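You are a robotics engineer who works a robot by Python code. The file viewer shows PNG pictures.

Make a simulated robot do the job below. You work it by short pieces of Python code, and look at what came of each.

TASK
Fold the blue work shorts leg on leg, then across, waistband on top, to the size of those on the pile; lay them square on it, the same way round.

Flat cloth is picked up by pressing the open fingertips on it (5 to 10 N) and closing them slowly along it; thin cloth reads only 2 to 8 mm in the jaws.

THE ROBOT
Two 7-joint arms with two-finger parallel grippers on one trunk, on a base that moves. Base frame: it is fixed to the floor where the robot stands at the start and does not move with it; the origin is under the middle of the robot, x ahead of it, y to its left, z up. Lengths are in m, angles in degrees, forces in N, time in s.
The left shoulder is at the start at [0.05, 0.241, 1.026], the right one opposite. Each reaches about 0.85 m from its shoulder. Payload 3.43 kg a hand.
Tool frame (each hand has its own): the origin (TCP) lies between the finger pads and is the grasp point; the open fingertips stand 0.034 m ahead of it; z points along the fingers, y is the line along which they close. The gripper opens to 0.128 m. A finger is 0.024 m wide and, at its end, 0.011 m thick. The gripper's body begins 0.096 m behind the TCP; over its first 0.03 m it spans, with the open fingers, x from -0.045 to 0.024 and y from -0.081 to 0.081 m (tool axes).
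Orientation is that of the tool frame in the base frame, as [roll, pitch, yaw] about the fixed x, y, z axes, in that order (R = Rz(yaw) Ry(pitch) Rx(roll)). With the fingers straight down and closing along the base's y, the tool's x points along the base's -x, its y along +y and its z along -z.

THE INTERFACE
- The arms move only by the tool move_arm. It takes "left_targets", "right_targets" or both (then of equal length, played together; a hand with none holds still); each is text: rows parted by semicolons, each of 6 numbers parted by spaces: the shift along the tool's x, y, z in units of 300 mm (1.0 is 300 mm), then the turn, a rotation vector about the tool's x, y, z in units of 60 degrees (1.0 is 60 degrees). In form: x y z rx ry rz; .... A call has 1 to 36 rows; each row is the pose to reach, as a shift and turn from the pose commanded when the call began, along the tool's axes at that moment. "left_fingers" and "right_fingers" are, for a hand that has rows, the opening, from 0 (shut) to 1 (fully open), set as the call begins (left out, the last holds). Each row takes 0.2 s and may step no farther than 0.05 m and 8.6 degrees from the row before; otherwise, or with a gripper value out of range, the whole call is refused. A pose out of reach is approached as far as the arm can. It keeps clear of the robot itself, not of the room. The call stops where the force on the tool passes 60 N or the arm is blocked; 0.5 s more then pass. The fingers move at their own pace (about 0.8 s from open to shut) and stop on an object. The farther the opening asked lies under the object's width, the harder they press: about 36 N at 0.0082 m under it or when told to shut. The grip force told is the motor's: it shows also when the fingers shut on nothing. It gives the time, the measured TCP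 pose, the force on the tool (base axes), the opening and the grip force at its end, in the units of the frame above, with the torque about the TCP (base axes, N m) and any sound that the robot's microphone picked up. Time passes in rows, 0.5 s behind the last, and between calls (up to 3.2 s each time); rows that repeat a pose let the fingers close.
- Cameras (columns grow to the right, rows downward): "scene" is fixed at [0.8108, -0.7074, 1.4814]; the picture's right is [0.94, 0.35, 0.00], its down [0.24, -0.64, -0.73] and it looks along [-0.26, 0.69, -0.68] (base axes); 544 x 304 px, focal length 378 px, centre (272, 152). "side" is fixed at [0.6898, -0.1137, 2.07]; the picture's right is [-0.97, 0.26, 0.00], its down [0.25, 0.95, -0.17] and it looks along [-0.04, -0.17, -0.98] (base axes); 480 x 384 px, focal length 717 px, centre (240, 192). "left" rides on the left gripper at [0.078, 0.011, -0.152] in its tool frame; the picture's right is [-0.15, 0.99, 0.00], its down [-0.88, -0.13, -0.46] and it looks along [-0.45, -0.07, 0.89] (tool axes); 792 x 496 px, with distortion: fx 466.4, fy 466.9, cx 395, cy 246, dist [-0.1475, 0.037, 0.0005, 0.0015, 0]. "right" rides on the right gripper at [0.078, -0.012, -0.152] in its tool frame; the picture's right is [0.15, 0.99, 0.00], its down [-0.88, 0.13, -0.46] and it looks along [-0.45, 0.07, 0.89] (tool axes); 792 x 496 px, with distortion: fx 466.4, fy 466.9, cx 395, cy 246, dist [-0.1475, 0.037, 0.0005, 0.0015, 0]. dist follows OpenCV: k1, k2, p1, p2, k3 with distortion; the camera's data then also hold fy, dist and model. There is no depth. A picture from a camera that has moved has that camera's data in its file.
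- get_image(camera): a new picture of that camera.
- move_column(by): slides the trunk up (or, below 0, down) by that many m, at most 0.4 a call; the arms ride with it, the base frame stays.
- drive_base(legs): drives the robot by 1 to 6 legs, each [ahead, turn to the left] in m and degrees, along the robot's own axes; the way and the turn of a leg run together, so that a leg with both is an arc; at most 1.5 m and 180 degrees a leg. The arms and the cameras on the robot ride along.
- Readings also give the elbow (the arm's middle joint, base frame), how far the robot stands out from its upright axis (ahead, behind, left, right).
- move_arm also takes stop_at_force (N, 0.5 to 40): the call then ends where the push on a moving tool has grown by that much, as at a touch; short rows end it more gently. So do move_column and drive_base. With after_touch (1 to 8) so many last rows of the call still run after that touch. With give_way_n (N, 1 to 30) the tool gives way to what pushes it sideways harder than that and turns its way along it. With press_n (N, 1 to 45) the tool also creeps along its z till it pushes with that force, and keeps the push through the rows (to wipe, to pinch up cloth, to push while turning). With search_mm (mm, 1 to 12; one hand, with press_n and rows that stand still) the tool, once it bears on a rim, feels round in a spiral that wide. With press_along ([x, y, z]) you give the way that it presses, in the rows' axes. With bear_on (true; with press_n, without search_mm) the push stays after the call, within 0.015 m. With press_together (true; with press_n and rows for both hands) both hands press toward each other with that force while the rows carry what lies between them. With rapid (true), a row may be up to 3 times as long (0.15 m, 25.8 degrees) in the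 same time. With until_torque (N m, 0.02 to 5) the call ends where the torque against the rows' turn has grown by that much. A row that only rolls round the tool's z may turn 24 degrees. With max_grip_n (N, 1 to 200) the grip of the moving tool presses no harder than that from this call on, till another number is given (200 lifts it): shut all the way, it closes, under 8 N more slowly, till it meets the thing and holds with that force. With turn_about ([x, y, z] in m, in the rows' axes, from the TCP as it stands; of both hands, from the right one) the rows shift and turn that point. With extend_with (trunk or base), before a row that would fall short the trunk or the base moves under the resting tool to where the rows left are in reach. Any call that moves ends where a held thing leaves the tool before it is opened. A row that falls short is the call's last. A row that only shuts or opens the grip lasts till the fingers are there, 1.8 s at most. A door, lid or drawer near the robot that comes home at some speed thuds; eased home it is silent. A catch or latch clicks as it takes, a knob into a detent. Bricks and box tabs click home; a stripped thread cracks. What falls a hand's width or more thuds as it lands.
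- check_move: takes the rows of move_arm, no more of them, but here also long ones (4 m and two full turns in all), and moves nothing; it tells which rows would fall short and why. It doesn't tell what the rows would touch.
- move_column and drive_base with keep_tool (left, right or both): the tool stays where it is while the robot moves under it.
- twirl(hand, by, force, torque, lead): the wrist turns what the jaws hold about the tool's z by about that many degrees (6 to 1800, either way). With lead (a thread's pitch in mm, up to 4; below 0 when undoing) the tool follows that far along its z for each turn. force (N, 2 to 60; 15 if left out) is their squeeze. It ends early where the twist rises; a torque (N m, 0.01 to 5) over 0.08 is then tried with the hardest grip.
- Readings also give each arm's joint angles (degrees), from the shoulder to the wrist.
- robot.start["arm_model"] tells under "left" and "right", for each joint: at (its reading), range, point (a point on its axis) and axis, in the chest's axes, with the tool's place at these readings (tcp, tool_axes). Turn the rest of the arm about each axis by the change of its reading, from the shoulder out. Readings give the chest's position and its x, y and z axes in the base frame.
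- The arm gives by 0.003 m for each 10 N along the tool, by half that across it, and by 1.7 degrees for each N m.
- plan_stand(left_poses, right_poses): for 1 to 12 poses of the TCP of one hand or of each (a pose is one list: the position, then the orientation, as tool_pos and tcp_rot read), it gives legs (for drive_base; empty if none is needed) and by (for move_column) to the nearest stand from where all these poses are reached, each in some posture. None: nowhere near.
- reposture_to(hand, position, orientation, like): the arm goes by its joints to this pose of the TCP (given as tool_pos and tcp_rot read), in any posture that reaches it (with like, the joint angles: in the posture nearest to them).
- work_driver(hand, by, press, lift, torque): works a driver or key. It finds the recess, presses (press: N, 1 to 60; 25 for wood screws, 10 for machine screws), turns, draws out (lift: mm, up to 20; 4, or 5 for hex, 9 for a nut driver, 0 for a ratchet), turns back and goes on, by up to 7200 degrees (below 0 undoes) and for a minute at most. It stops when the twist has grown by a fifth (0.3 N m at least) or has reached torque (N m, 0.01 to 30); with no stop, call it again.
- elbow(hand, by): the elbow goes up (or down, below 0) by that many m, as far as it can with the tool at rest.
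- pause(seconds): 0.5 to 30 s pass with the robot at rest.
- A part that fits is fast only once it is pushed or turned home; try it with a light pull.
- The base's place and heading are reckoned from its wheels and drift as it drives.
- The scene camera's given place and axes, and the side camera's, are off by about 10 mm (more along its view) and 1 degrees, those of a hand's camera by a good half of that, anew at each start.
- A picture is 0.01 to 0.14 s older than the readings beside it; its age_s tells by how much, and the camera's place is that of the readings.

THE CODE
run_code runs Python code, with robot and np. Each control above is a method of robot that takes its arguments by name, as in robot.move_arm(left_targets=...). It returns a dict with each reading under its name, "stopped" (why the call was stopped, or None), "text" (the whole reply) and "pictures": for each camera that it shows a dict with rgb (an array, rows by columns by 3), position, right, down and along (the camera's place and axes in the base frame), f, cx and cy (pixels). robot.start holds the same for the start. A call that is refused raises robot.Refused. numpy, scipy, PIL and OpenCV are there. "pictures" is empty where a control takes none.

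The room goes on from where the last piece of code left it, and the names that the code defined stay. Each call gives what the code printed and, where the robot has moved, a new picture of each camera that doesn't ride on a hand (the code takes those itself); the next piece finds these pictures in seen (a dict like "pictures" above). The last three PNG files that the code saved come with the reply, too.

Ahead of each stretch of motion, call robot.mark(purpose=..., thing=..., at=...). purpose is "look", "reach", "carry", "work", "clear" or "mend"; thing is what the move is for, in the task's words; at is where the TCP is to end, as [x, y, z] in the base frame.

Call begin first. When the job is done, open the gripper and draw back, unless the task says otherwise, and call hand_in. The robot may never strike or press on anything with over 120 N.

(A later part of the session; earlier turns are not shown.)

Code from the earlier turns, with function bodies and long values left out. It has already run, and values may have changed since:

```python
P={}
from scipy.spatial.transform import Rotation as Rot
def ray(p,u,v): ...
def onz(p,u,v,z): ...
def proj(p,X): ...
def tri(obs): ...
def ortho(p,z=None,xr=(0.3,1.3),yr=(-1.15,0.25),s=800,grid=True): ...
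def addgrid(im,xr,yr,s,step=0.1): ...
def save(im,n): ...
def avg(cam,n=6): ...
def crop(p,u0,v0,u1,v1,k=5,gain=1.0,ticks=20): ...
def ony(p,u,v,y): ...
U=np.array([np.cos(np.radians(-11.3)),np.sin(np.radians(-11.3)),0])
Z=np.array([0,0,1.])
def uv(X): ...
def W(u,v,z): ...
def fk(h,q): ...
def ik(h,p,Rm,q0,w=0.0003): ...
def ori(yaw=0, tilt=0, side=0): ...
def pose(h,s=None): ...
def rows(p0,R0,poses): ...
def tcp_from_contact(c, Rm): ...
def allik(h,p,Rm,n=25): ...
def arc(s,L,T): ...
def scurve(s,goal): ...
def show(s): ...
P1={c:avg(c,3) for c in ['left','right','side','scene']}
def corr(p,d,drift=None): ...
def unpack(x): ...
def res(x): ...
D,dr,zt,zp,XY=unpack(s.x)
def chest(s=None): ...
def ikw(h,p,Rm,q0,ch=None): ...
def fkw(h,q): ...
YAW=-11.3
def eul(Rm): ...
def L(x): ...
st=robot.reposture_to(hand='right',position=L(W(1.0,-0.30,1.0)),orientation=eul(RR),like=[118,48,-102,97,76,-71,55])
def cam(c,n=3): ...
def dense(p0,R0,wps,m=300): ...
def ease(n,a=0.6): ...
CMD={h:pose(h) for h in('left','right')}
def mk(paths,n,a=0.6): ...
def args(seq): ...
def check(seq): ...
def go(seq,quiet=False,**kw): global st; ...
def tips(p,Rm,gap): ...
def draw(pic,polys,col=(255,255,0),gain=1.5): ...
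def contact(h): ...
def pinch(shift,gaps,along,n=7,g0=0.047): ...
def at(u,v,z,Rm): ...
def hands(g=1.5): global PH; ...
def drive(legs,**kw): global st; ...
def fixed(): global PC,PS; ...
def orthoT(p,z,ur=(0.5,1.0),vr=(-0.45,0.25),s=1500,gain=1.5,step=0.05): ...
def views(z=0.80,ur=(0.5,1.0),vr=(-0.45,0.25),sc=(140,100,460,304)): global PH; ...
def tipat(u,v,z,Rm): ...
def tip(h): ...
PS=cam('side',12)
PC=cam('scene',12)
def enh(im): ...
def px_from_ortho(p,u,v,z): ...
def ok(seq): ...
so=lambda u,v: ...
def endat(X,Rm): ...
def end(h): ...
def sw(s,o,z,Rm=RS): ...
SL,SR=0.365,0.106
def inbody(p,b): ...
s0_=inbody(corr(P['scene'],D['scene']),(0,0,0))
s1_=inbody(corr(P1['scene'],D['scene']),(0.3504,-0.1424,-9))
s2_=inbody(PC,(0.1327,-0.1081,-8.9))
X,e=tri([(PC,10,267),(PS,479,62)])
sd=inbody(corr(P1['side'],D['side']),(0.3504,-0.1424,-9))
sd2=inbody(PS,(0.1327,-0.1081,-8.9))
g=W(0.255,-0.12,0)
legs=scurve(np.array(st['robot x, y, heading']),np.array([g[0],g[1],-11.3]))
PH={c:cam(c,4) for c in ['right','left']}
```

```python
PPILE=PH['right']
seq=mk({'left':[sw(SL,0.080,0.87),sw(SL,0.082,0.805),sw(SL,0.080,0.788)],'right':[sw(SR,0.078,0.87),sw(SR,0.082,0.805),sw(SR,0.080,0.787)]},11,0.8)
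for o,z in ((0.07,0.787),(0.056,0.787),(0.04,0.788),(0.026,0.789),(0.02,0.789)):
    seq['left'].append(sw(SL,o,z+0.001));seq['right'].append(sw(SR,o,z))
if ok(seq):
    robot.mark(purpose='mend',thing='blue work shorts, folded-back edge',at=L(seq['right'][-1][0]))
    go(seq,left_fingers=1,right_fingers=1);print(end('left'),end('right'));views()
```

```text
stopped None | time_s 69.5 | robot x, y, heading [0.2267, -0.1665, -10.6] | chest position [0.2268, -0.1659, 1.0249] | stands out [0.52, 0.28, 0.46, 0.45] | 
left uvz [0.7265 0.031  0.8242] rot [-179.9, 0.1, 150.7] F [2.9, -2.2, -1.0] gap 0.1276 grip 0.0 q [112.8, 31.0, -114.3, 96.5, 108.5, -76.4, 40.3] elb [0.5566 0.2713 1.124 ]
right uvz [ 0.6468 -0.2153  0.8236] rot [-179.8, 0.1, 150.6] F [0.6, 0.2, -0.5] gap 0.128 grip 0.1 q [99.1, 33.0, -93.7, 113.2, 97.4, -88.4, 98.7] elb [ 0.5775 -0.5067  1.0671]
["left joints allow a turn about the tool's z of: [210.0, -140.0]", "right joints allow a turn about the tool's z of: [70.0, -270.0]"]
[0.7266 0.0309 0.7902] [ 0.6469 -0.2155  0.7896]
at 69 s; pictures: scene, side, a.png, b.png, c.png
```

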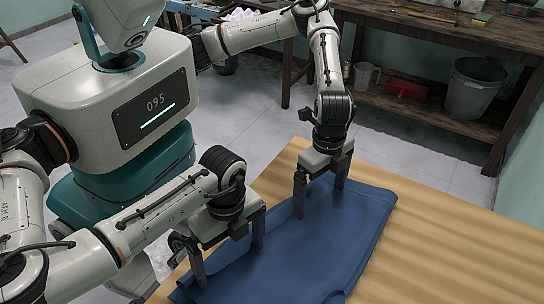

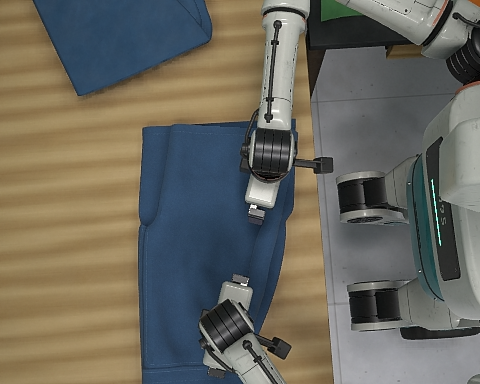

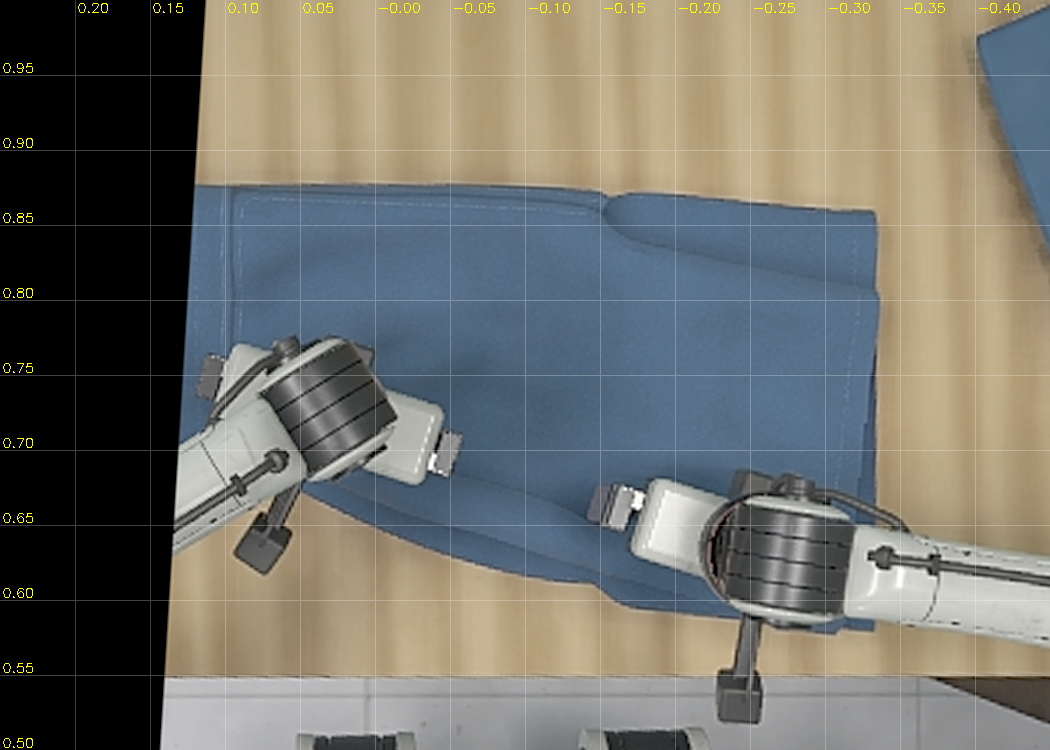

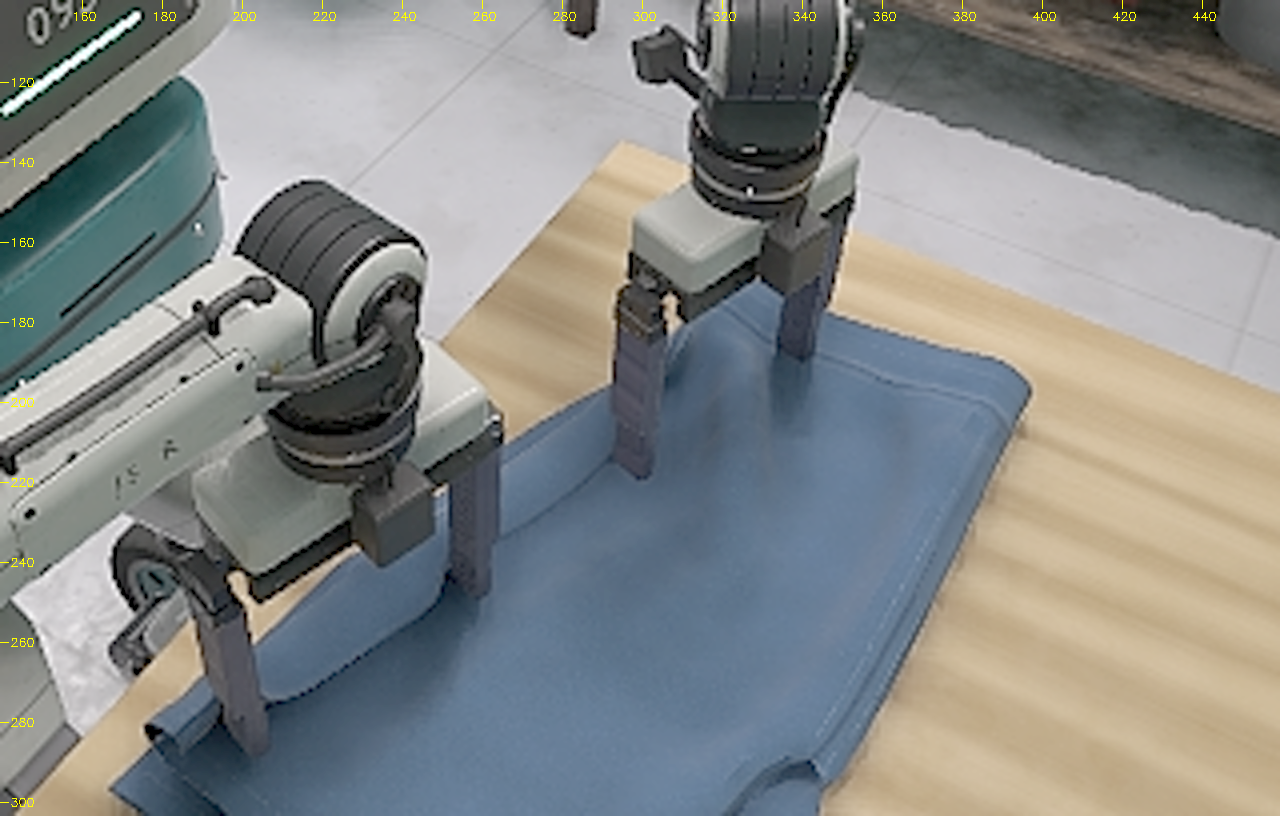

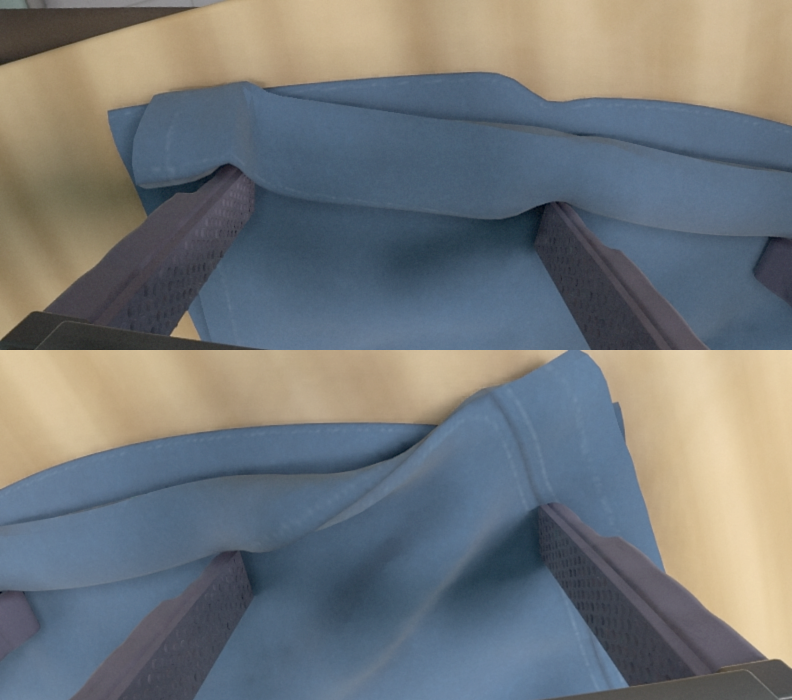

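```python
RS2=ori(YAW-18,0,5.5)
seq={'left':[],'right':[]}
for k,(o,z) in enumerate(((0.012,0.791),(-0.002,0.793),(-0.018,0.795),(-0.034,0.796),(-0.05,0.796),(-0.064,0.796),(-0.076,0.798),(-0.085,0.808),(-0.088,0.83),(-0.085,0.86),(-0.078,0.885),(-0.074,0.895))):
    seq['left'].append(sw(SL,o,z+0.0065,RS2));seq['right'].append(sw(SR,o,z))
if ok(seq):
    robot.mark(purpose='mend',thing='blue work shorts, folded-back edge',at=L(seq['right'][-1][0]))
    go(seq);print(end('left'),end('right'));views()
```

```text
stopped None | time_s 72.4 | robot x, y, heading [0.2267, -0.1665, -10.6] | chest position [0.2268, -0.1659, 1.0256] | stands out [0.43, 0.28, 0.49, 0.43] | 
left uvz [0.6362 0.0571 0.9356] rot [174.5, 0.0, 150.7] F [-0.3, 1.0, -2.4] gap 0.1276 grip 0.1 q [130.6, 38.6, -109.7, 113.3, 117.6, -89.3, 49.2] elb [0.4968 0.3053 1.186 ]
right uvz [ 0.5574 -0.1862  0.9291] rot [-179.8, 0.0, 150.6] F [0.0, 1.8, -1.6] gap 0.128 grip 0.1 q [110.6, 28.0, -81.5, 121.2, 115.1, -95.8, 114.6] elb [ 0.5738 -0.4829  1.128 ]
["left joints allow a turn about the tool's z of: [230.0, -140.0]", "right joints allow a turn about the tool's z of: [100.0, -290.0]"]
[0.6373 0.0602 0.9018] [ 0.5574 -0.1863  0.8951]
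at 72 s; pictures: scene, side, a.png, b.png, c.png
```

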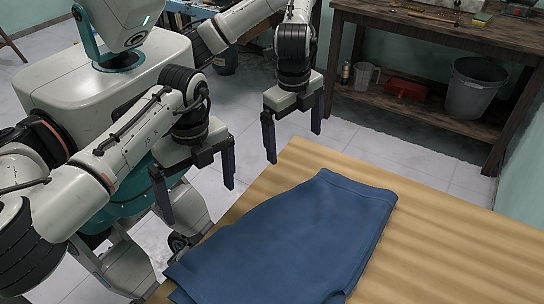

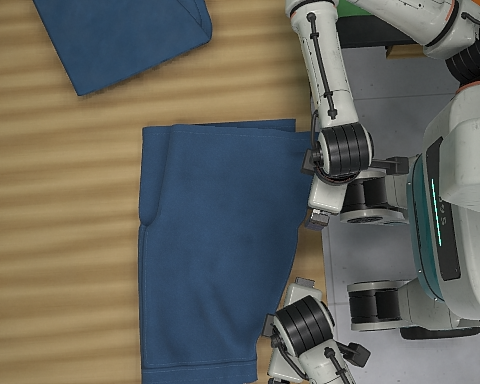

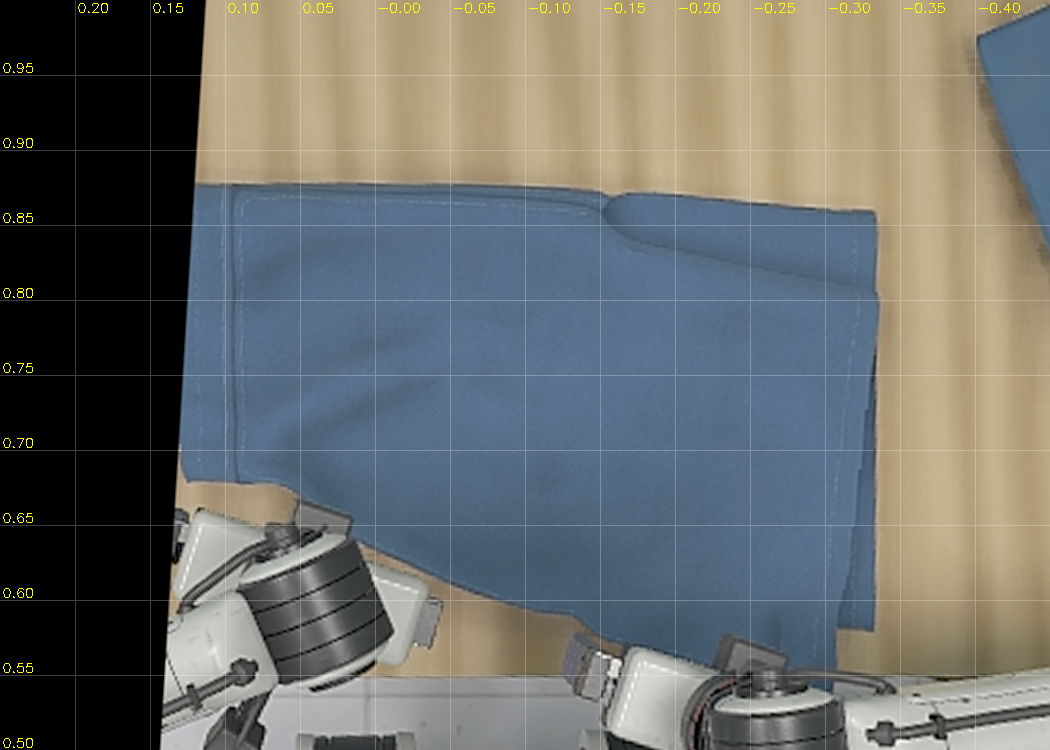

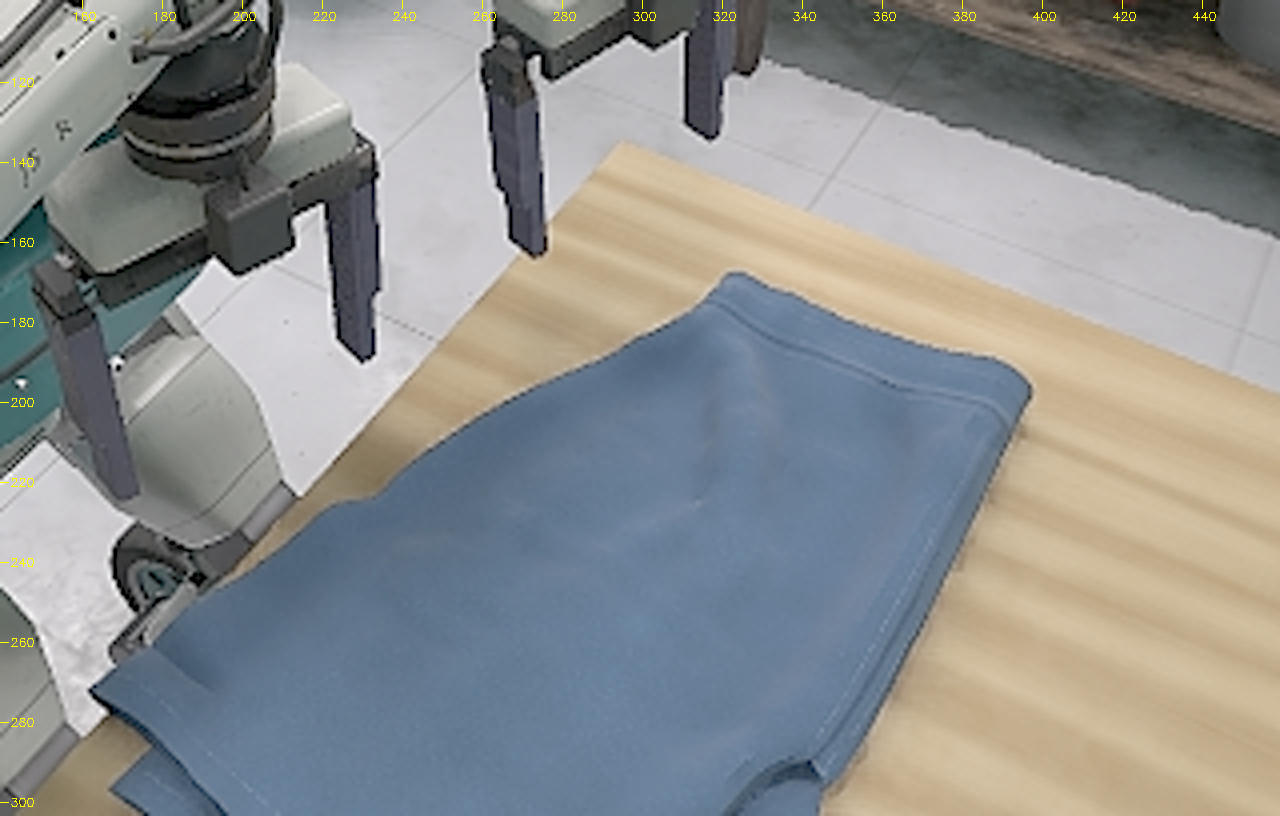

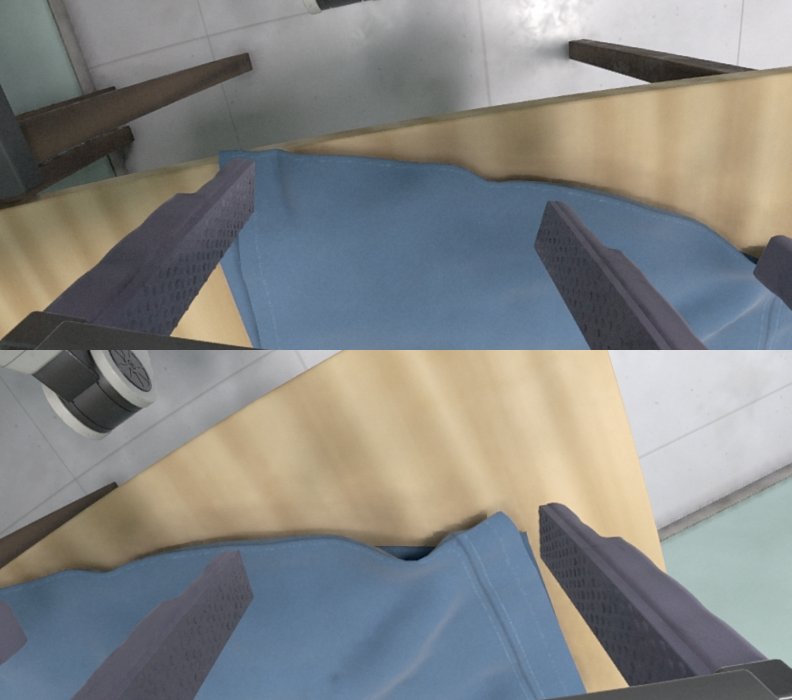

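```python
RE=ori(YAW+75,0)
cl=RE[:,1];print(uv(cl))
E0=W(0.806,-0.303,0)
seq=mk({'right':[endat(W(0.70,-0.27,0.90),ori(YAW+40,0)),endat(E0+0.825*Z,RE)],'left':[tipat(0.80,0.13,0.92,ori(YAW,12))]},16,0.5)
if ok(seq):
    robot.mark(purpose='mend',thing='blue work shorts, top leg hem',at=L(seq['right'][-1][0]))
    go(seq,left_fingers=0.04/0.128,right_fingers=0.036/0.128);print(end('left'),end('right'));views()
    save(draw(PH['right'],tips(endat(E0+0.787*Z,RE)[0],RE,0.036)),'b.png')
```

```text
[-0.9659  0.2588  0.    ]
stopped None | time_s 76.1 | robot x, y, heading [0.2267, -0.1665, -10.6] | chest position [0.2267, -0.1657, 1.0247] | stands out [0.62, 0.28, 0.49, 0.45] | 
left uvz [0.8049 0.1306 0.9557] rot [-179.7, 12.0, 168.7] F [-0.7, 0.1, -2.0] gap 0.0394 grip 0.0 q [124.5, 38.7, -113.1, 83.3, 108.7, -83.7, 39.3] elb [0.5129 0.3064 1.162 ]
right uvz [ 0.8067 -0.3028  0.8592] rot [179.8, 0.2, -116.5] F [0.9, 2.1, -1.0] gap 0.0358 grip 0.1 q [95.5, 31.5, -85.8, 75.4, 93.0, -97.9, -29.7] elb [ 0.5834 -0.5004  1.052 ]
["left joints allow a turn about the tool's z of: [210.0, -140.0]", "right joints allow a turn about the tool's z of: [200.0, -140.0]"]
[0.812  0.1304 0.9224] [ 0.8066 -0.3027  0.8252]
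at 76 s; pictures: scene, side, a.png, c.png, b.png
```

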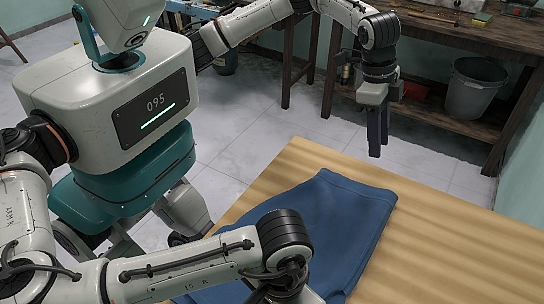

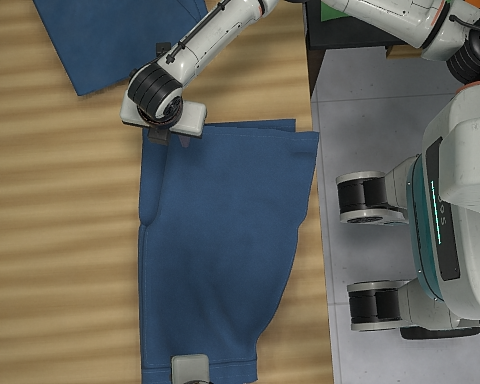

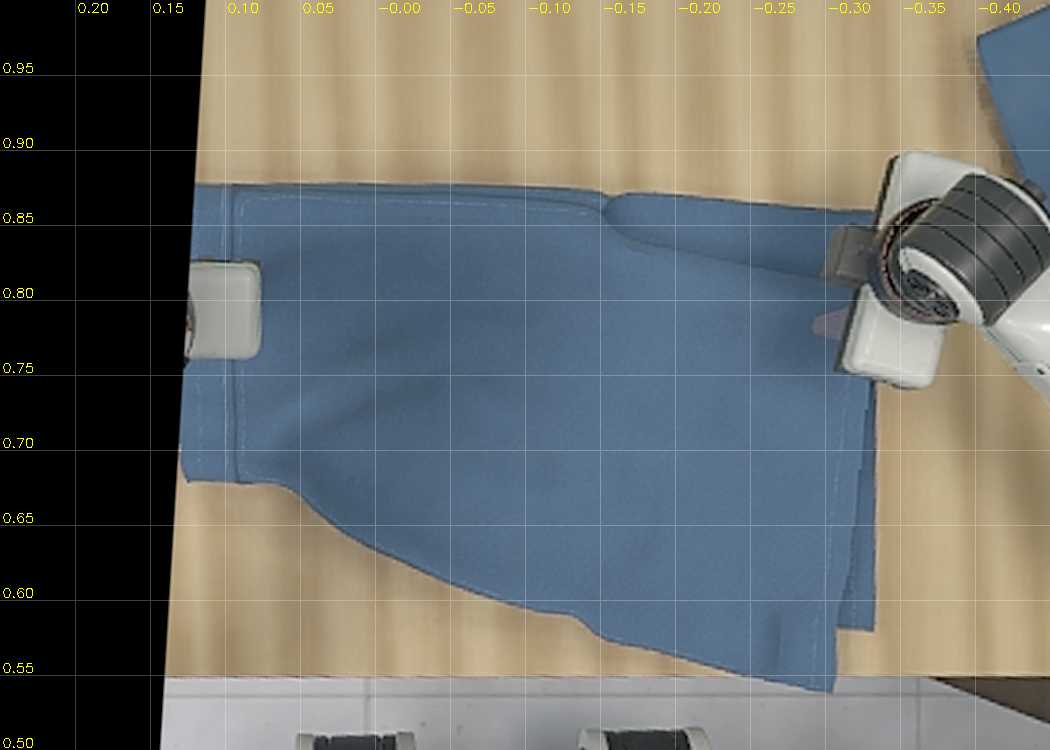

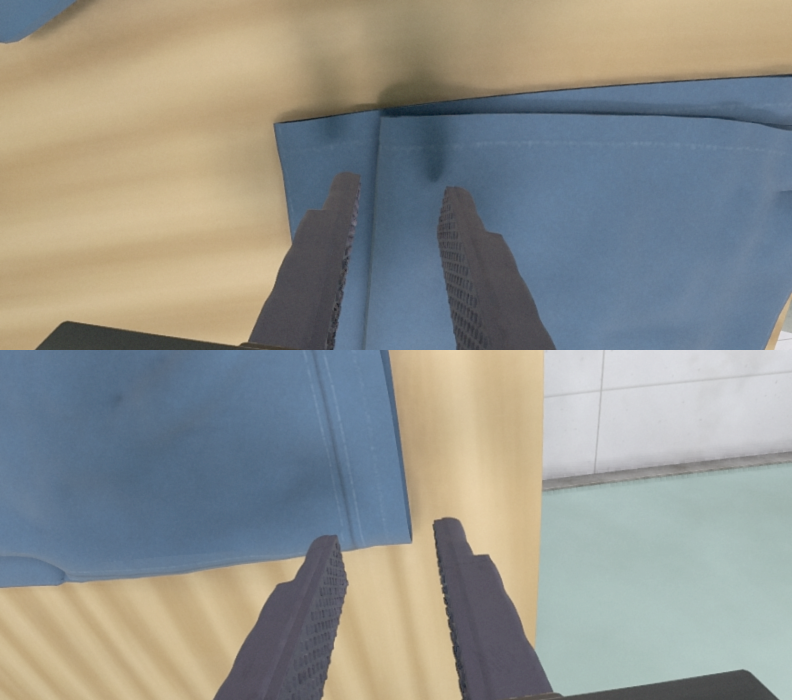

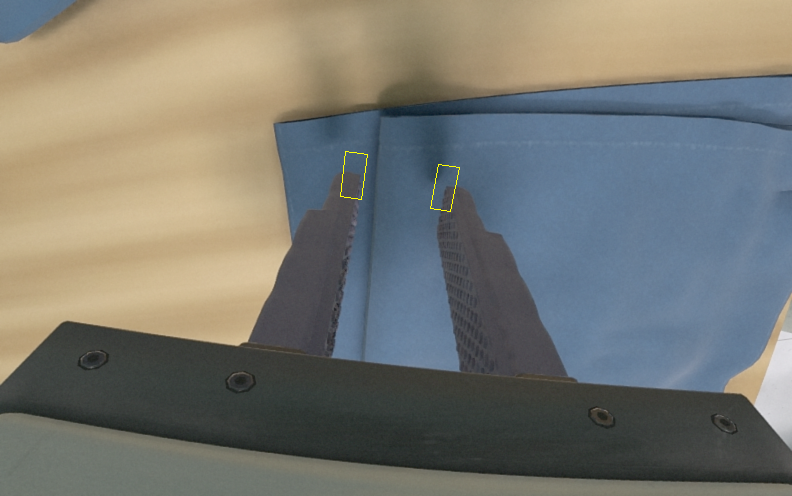

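```python
RE=ori(YAW+75,0,-3.5)
E1=E0+0.002*U
robot.mark(purpose='mend',thing='blue work shorts, top leg hem',at=L(E1+0.821*Z))
seq={'right':[endat(E1+0.80*Z,RE)]*7}
go(seq,press_n=5);print(end('right'))
pinch({'right':cl},(0.022,0),[0,0,1],n=5,g0=0.036)
print(end('right'));views()
```

```text
stopped None | time_s 77.8 | robot x, y, heading [0.2267, -0.1665, -10.6] | chest position [0.2266, -0.1657, 1.0248] | stands out [0.61, 0.28, 0.49, 0.46] | 
left uvz [0.8046 0.1305 0.9559] rot [-179.8, 12.0, 168.7] F [0.3, 0.0, -1.9] gap 0.0394 grip 0.1 q [124.5, 38.7, -113.1, 83.3, 108.6, -83.6, 39.3] elb [0.5119 0.3062 1.162 ]
right uvz [ 0.8068 -0.3025  0.82  ] rot [-176.7, -0.1, -116.5] F [0.4, 0.8, 3.0] gap 0.0356 grip 0.1 q [91.8, 33.4, -87.2, 80.8, 87.9, -92.6, -26.7] elb [ 0.58   -0.5092  1.034 ]
["right joints allow a turn about the tool's z of: [200.0, -140.0]"]
[ 0.8087 -0.303   0.7861]
0.022 None [('right', array([ 0.8029, -0.3012,  0.7857]), 0.0218, 0.5, [1.6, 1.2, 1.8])]
0 None [('right', array([ 0.7945, -0.2989,  0.7849]), 0.0028, 5.0, [1.8, -0.1, 5.2])]
[ 0.7948 -0.2981  0.7849]
at 80 s; pictures: scene, side, a.png, b.png, c.png
```

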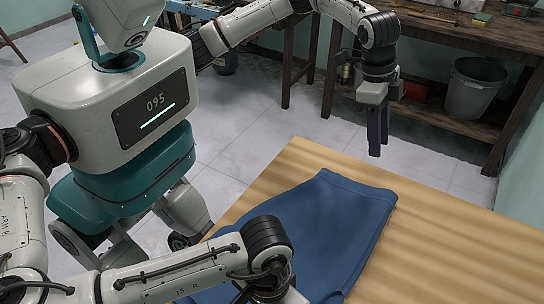

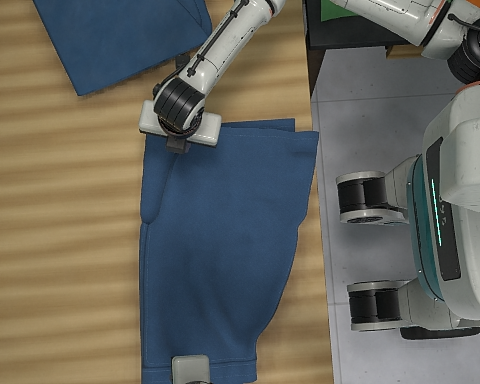

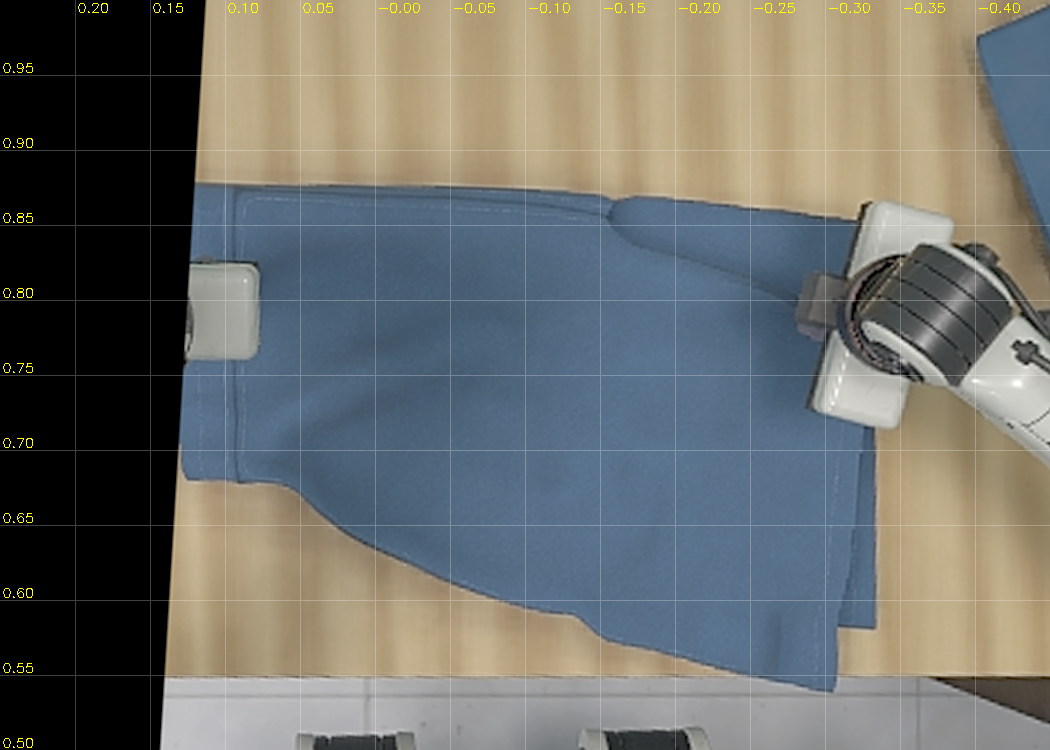

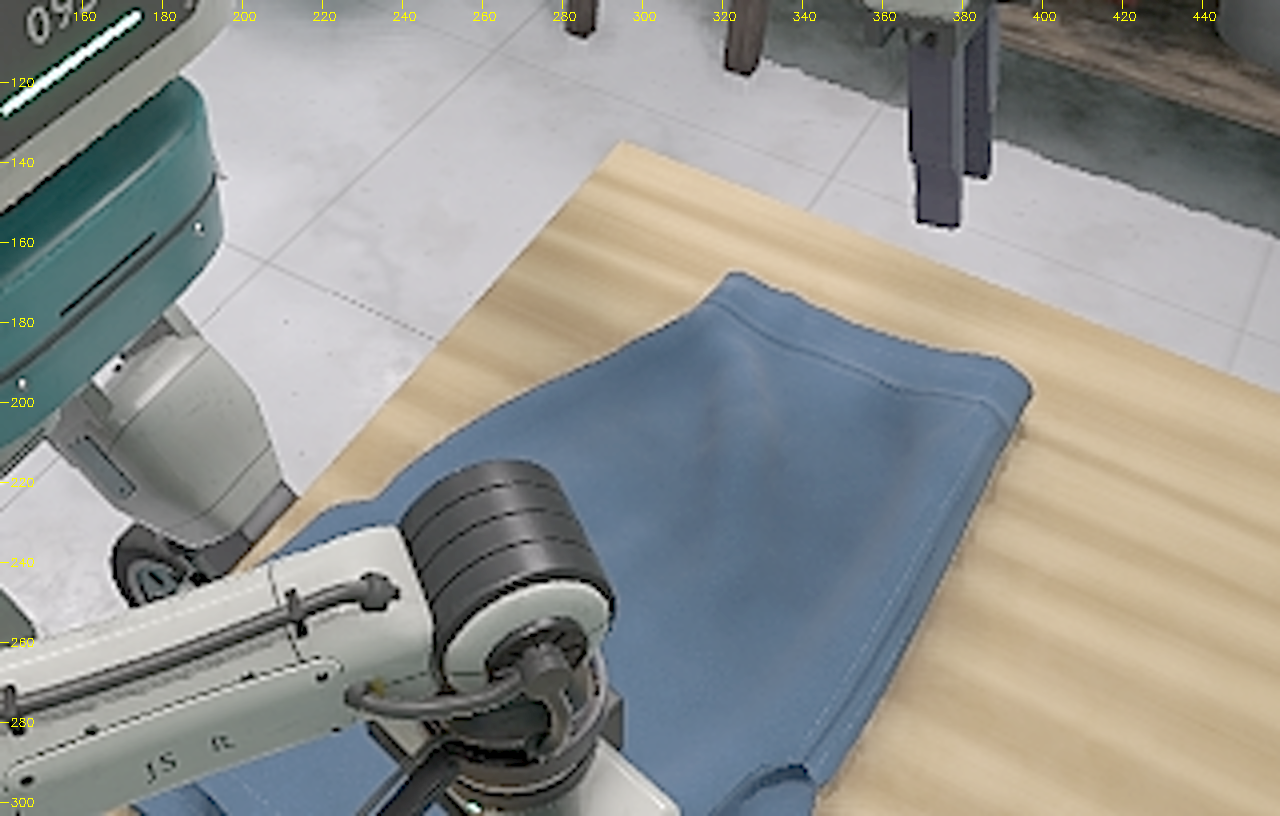

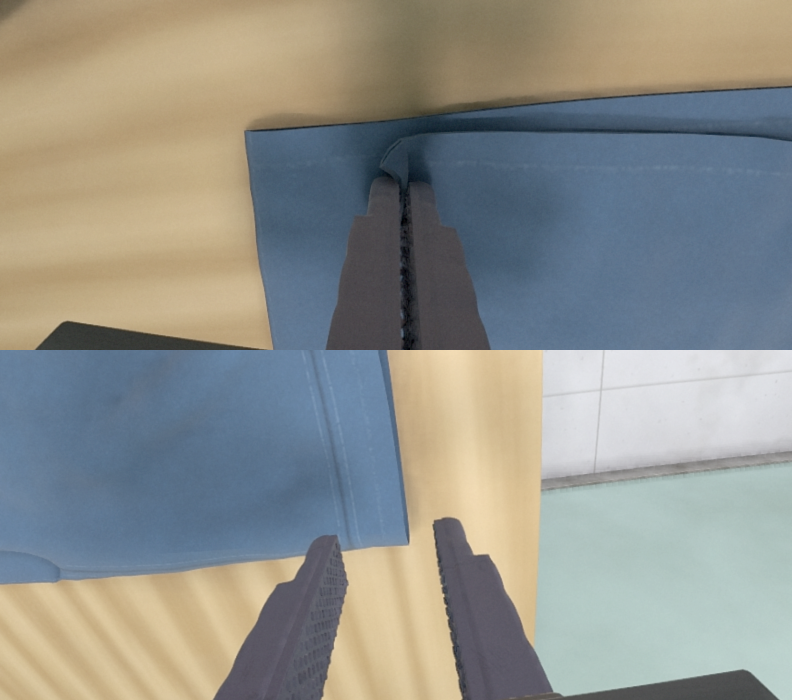

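```python
p0=W(*end('right'))
seq={'right':[endat(p0+W(du,dv,dz),RE) for du,dv,dz in ((0,0,0.005),(0.003,0,0.010),(0.011,-0.001,0.012),(0.022,-0.003,0.012),(0.033,-0.005,0.012),(0.043,-0.007,0.011),(0.049,-0.008,0.010),(0.051,-0.008,0.009))]}
if ok(seq):
    robot.mark(purpose='mend',thing='blue work shorts, top leg hem',at=L(seq['right'][-1][0]))
    go(seq);print(end('right'));views()
```

```text
stopped None | time_s 81.6 | robot x, y, heading [0.2267, -0.1665, -10.6] | chest position [0.2268, -0.1658, 1.0247] | stands out [0.65, 0.28, 0.49, 0.44] | 
left uvz [0.8048 0.1304 0.9558] rot [-179.8, 12.0, 168.7] F [0.3, 0.3, -1.2] gap 0.0394 grip 0.1 q [124.5, 38.7, -113.1, 83.3, 108.6, -83.7, 39.3] elb [0.5119 0.3062 1.162 ]
right uvz [ 0.8431 -0.3061  0.8236] rot [-176.6, -0.3, -116.2] F [-1.5, 0.7, -0.9] gap 0.0028 grip 5.0 q [91.7, 28.2, -86.3, 68.8, 86.8, -93.1, -33.9] elb [ 0.5924 -0.4843  1.035 ]
["right joints allow a turn about the tool's z of: [200.0, -130.0]"]
[ 0.845  -0.3068  0.7897]
at 82 s; pictures: scene, side, a.png, b.png, c.png
```

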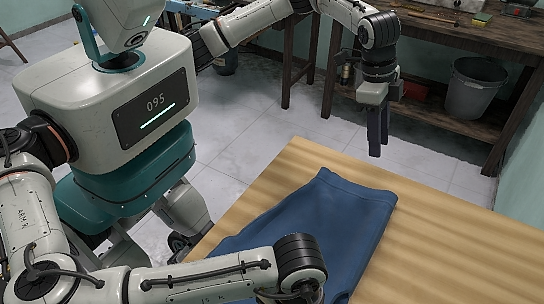

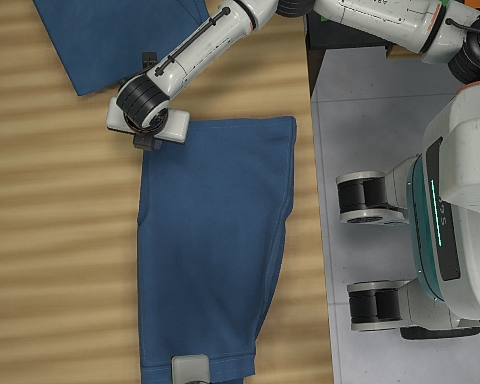

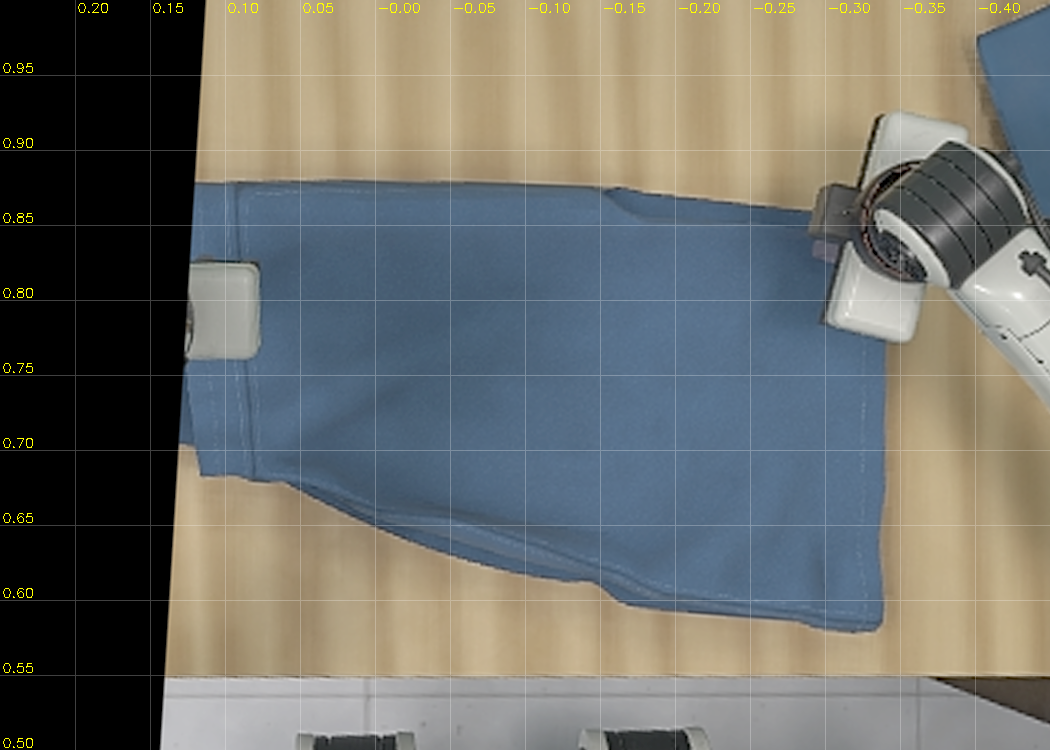

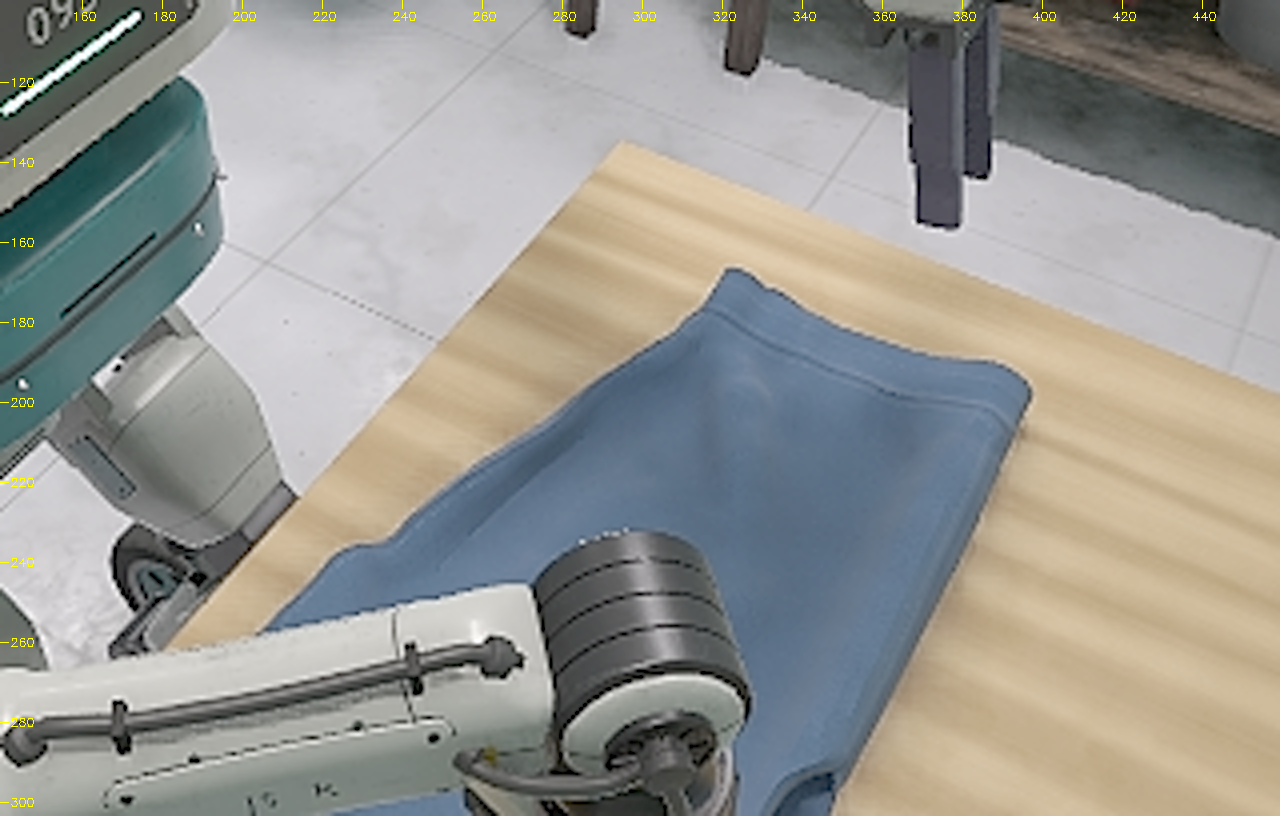

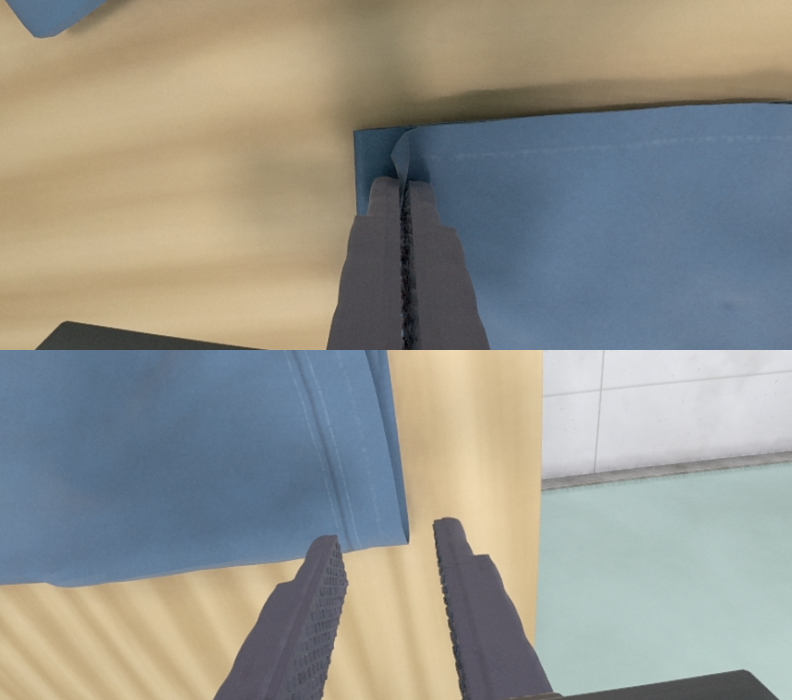

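```python
p0=W(*end('right'))
def ori2(yaw,tilt,side):
    # forward tilt first, then a lean about the horizontal forward axis
    return ori(yaw,tilt,side)
RL2=ori(YAW,12,-4);RR2=ori(YAW,33,-4)
VG=0.1025
hl=tipat(0.849,VG,0.835,RL2);hr=tipat(0.718,VG,0.835,RR2)
seqA={'right':[endat(p0+W(du,0,dz),RE) for du,dz in ((0.002,0.001),(0.008,0.002),(0.016,0.004),(0.022,0.012),(0.022,0.035))]}
if ok(seqA):
    robot.mark(purpose='clear',thing='blue work shorts, top leg hem',at=L(seqA['right'][-1][0]))
    save_=dict(CMD);CMD['right']=seqA['right'][-1]
    s1=mk({'right':[endat(W(0.82,-0.22,0.875),ori(YAW+50,8)),tipat(0.72,0.02,0.885,ori(YAW+8,29,-3)),hr],'left':[tipat(0.85,0.115,0.89,RL2),hl]},18,0.4)
    CMD.update(save_)
    seq={'right':seqA['right']+s1['right'],'left':[CMD['left']]*5+s1['left']}
    if ok(seq):
        robot.mark(purpose='reach',thing='blue work shorts, waistband',at=L(hr[0]))
        go(seq,right_fingers=0.034/0.128,left_fingers=0.034/0.128);print(tip('left'),tip('right'));views()
```

```text
CHECK: right hand would fall short: row 21, 22, 23 (row 21: the arm would meet the robot's body; short by 0.02 m and 2.0 degrees; no clear posture reaches the last pose from here; it does with the tool turned by [13.0, -2.0, 8.0] degrees about the base axes; with extend_with the robot looks for a place from which the rows are in reach)
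at 82 s; pictures: scene, side
```

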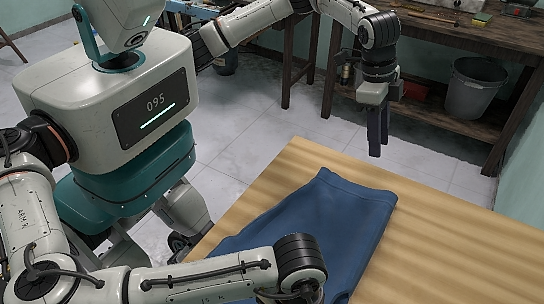

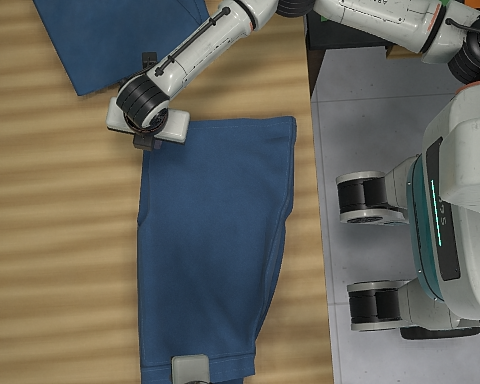

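```python
def plan_hover(RL2,RR2,z=0.835,ur=0.718,ul=0.849,vr=VG,vl=VG,low=False):
    hl=tipat(ul,vl,z,RL2);hr=tipat(ur,vr,z,RR2)
    save_=dict(CMD);CMD['right']=seqA['right'][-1]
    s1=mk({'right':[endat(W(0.82,-0.22,0.875),ori(YAW+55,8)),(hr[0]+W(0,-0.07,0.045),RR2),hr],'left':[(hl[0]+W(0,0.012,0.05),RL2),hl]},18,0.4)
    CMD.update(save_)
    seq={'right':seqA['right']+s1['right'],'left':[CMD['left']]*5+s1['left']}
    if low:
        for k in (0.025,0.05):
            seq['right'].append((hr[0]-k*Z,RR2));seq['left'].append((hl[0]-k*Z,RL2))
    return seq
for yr,tr,tl,sd in ((15,30,8,-4),(25,30,8,-4),(35,30,8,-4),(15,22,2,-4),(25,22,2,-4),(25,28,6,-9),(35,30,8,-9)):
    print(yr,tr,tl,sd,ok(plan_hover(ori(YAW,tl,sd),ori(YAW+yr,tr,sd),low=True)))
```

```text
CHECK: right hand would fall short: row 22, 23, 24, 25 (row 22: the arm would meet the robot's body; short by 0.02 m and 0.0 degrees; no clear posture reaches the last pose from here; it does with the tool turned by [13.0, 1.0, 7.0] degrees about the base axes; with extend_with the robot looks for a place from which the rows are in reach)
15 30 8 -4 False
CHECK: right hand would fall short: row 23, 24, 25 (row 23: the arm would meet the robot's body; short by 0.008 m and 0.0 degrees; no clear posture reaches the last pose from here; it does with the tool turned by [6.0, 13.0, 4.0] degrees about the base axes; with extend_with the robot looks for a place from which the rows are in reach)
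25 30 8 -4 False
35 30 8 -4 True
CHECK: right hand would fall short: row 21, 22, 23, 24, 25 (row 21: the arm would meet the robot's body; short by 0.013 m and 0.0 degrees; no clear posture reaches the last pose from here; it does with the tool turned by [14.0, 1.0, 6.0] degrees about the base axes; with extend_with the robot looks for a place from which the rows are in reach)
15 22 2 -4 False
CHECK: right hand would fall short: row 22, 23, 24, 25 (row 22: the arm would meet the robot's body; short by 0.016 m and 0.0 degrees; no clear posture reaches the last pose from here; it does with the tool turned by [13.0, 4.0, 6.0] degrees about the base axes; with extend_with the robot looks for a place from which the rows are in reach)
25 22 2 -4 False
CHECK: right hand would fall short: row 22, 23, 24, 25 (row 22: the arm would meet the robot's body; short by 0.021 m and 0.0 degrees; no clear posture reaches the last pose from here; it does with the tool turned by [13.0, 4.0, 7.0] degrees about the base axes; with extend_with the robot looks for a place from which the rows are in reach)
25 28 6 -9 False
CHECK: right hand would fall short: row 23, 24, 25 (row 23: the arm would meet the robot's body; short by 0.004 m and 0.0 degrees; no clear posture reaches the last pose from here; it does with the tool turned by [4.0, 14.0, 4.0] degrees about the base axes; with extend_with the robot looks for a place from which the rows are in reach)
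35 30 8 -9 False
at 82 s; pictures: scene, side
```

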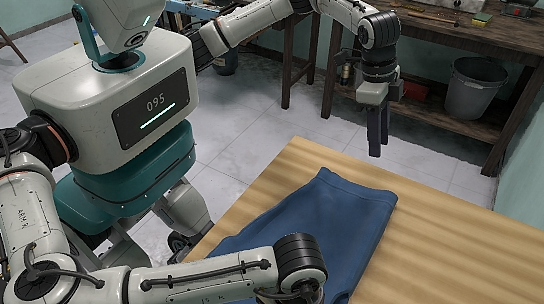

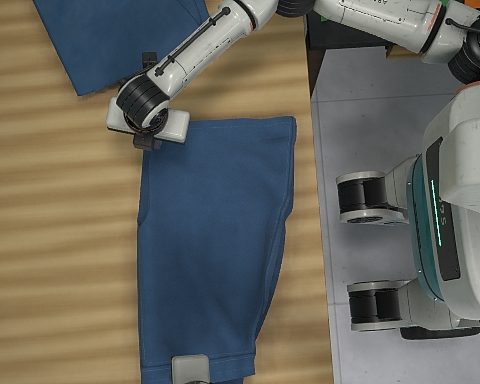

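```python
for yr,tr,tl,sd in ((15,35,10,0),(20,30,8,0),(20,36,10,0),(25,30,8,0),(25,35,10,0)):
    print(yr,tr,tl,sd,ok(plan_hover(ori(YAW,tl,-3),ori(YAW+yr,tr,sd),ur=0.722,vr=0.094,low=True)))
```

```text
15 35 10 0 True
20 30 8 0 True
20 36 10 0 True
25 30 8 0 True
25 35 10 0 True
at 82 s; pictures: scene, side
```

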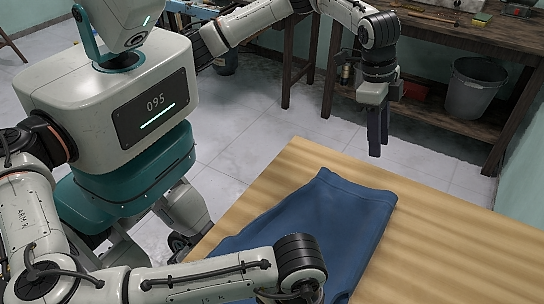

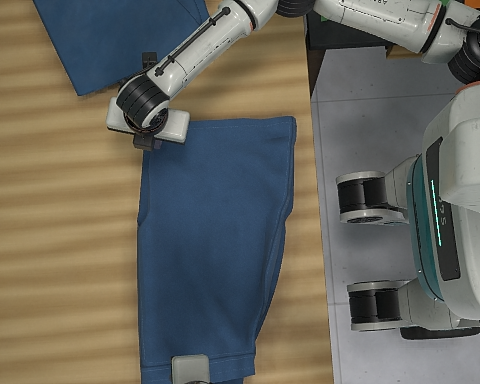

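```python
RL2=ori(YAW,10,-2.5);RR2=ori(YAW+18,32,0)
seq=plan_hover(RL2,RR2,ur=0.722,vr=0.094,vl=0.098)
if ok(seq):
    robot.mark(purpose='reach',thing='blue work shorts, waistband',at=L(seq['right'][-1][0]))
    go(seq,right_fingers=0.038/0.128,left_fingers=0.038/0.128);print(tip('left'),tip('right'));views()
    save(np.vstack([draw(PH['right'],tips(tipat(0.722,0.094,0.786,RR2)[0],RR2,0.038))[:350],draw(PH['left'],tips(tipat(0.849,0.098,0.786,RL2)[0],RL2,0.038))[:350]]),'c.png')
```

```text
stopped None | time_s 86.7 | robot x, y, heading [0.2267, -0.1665, -10.6] | chest position [0.2267, -0.1659, 1.0249] | stands out [0.63, 0.28, 0.45, 0.3] | 
left uvz [0.8549 0.0995 0.8706] rot [-177.5, 9.7, 169.2] F [0.6, -0.3, 0.4] gap 0.0394 grip 0.0 q [111.9, 30.2, -113.6, 71.2, 108.0, -75.8, 36.2] elb [0.5596 0.2668 1.121 ]
right uvz [0.7148 0.0913 0.865 ] rot [-179.6, 31.5, -173.0] F [0.3, 0.8, -1.7] gap 0.0376 grip 0.1 q [98.3, -16.7, -90.3, 75.9, 67.7, -82.0, 77.5] elb [ 0.5948 -0.2462  1.067 ]
["left joints allow a turn about the tool's z of: [210.0, -140.0]", "right joints allow a turn about the tool's z of: [100.0, -120.0]"]
[0.8488 0.098  0.8351] [0.722  0.0935 0.8297]
at 87 s; pictures: scene, side, a.png, b.png, c.png
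```

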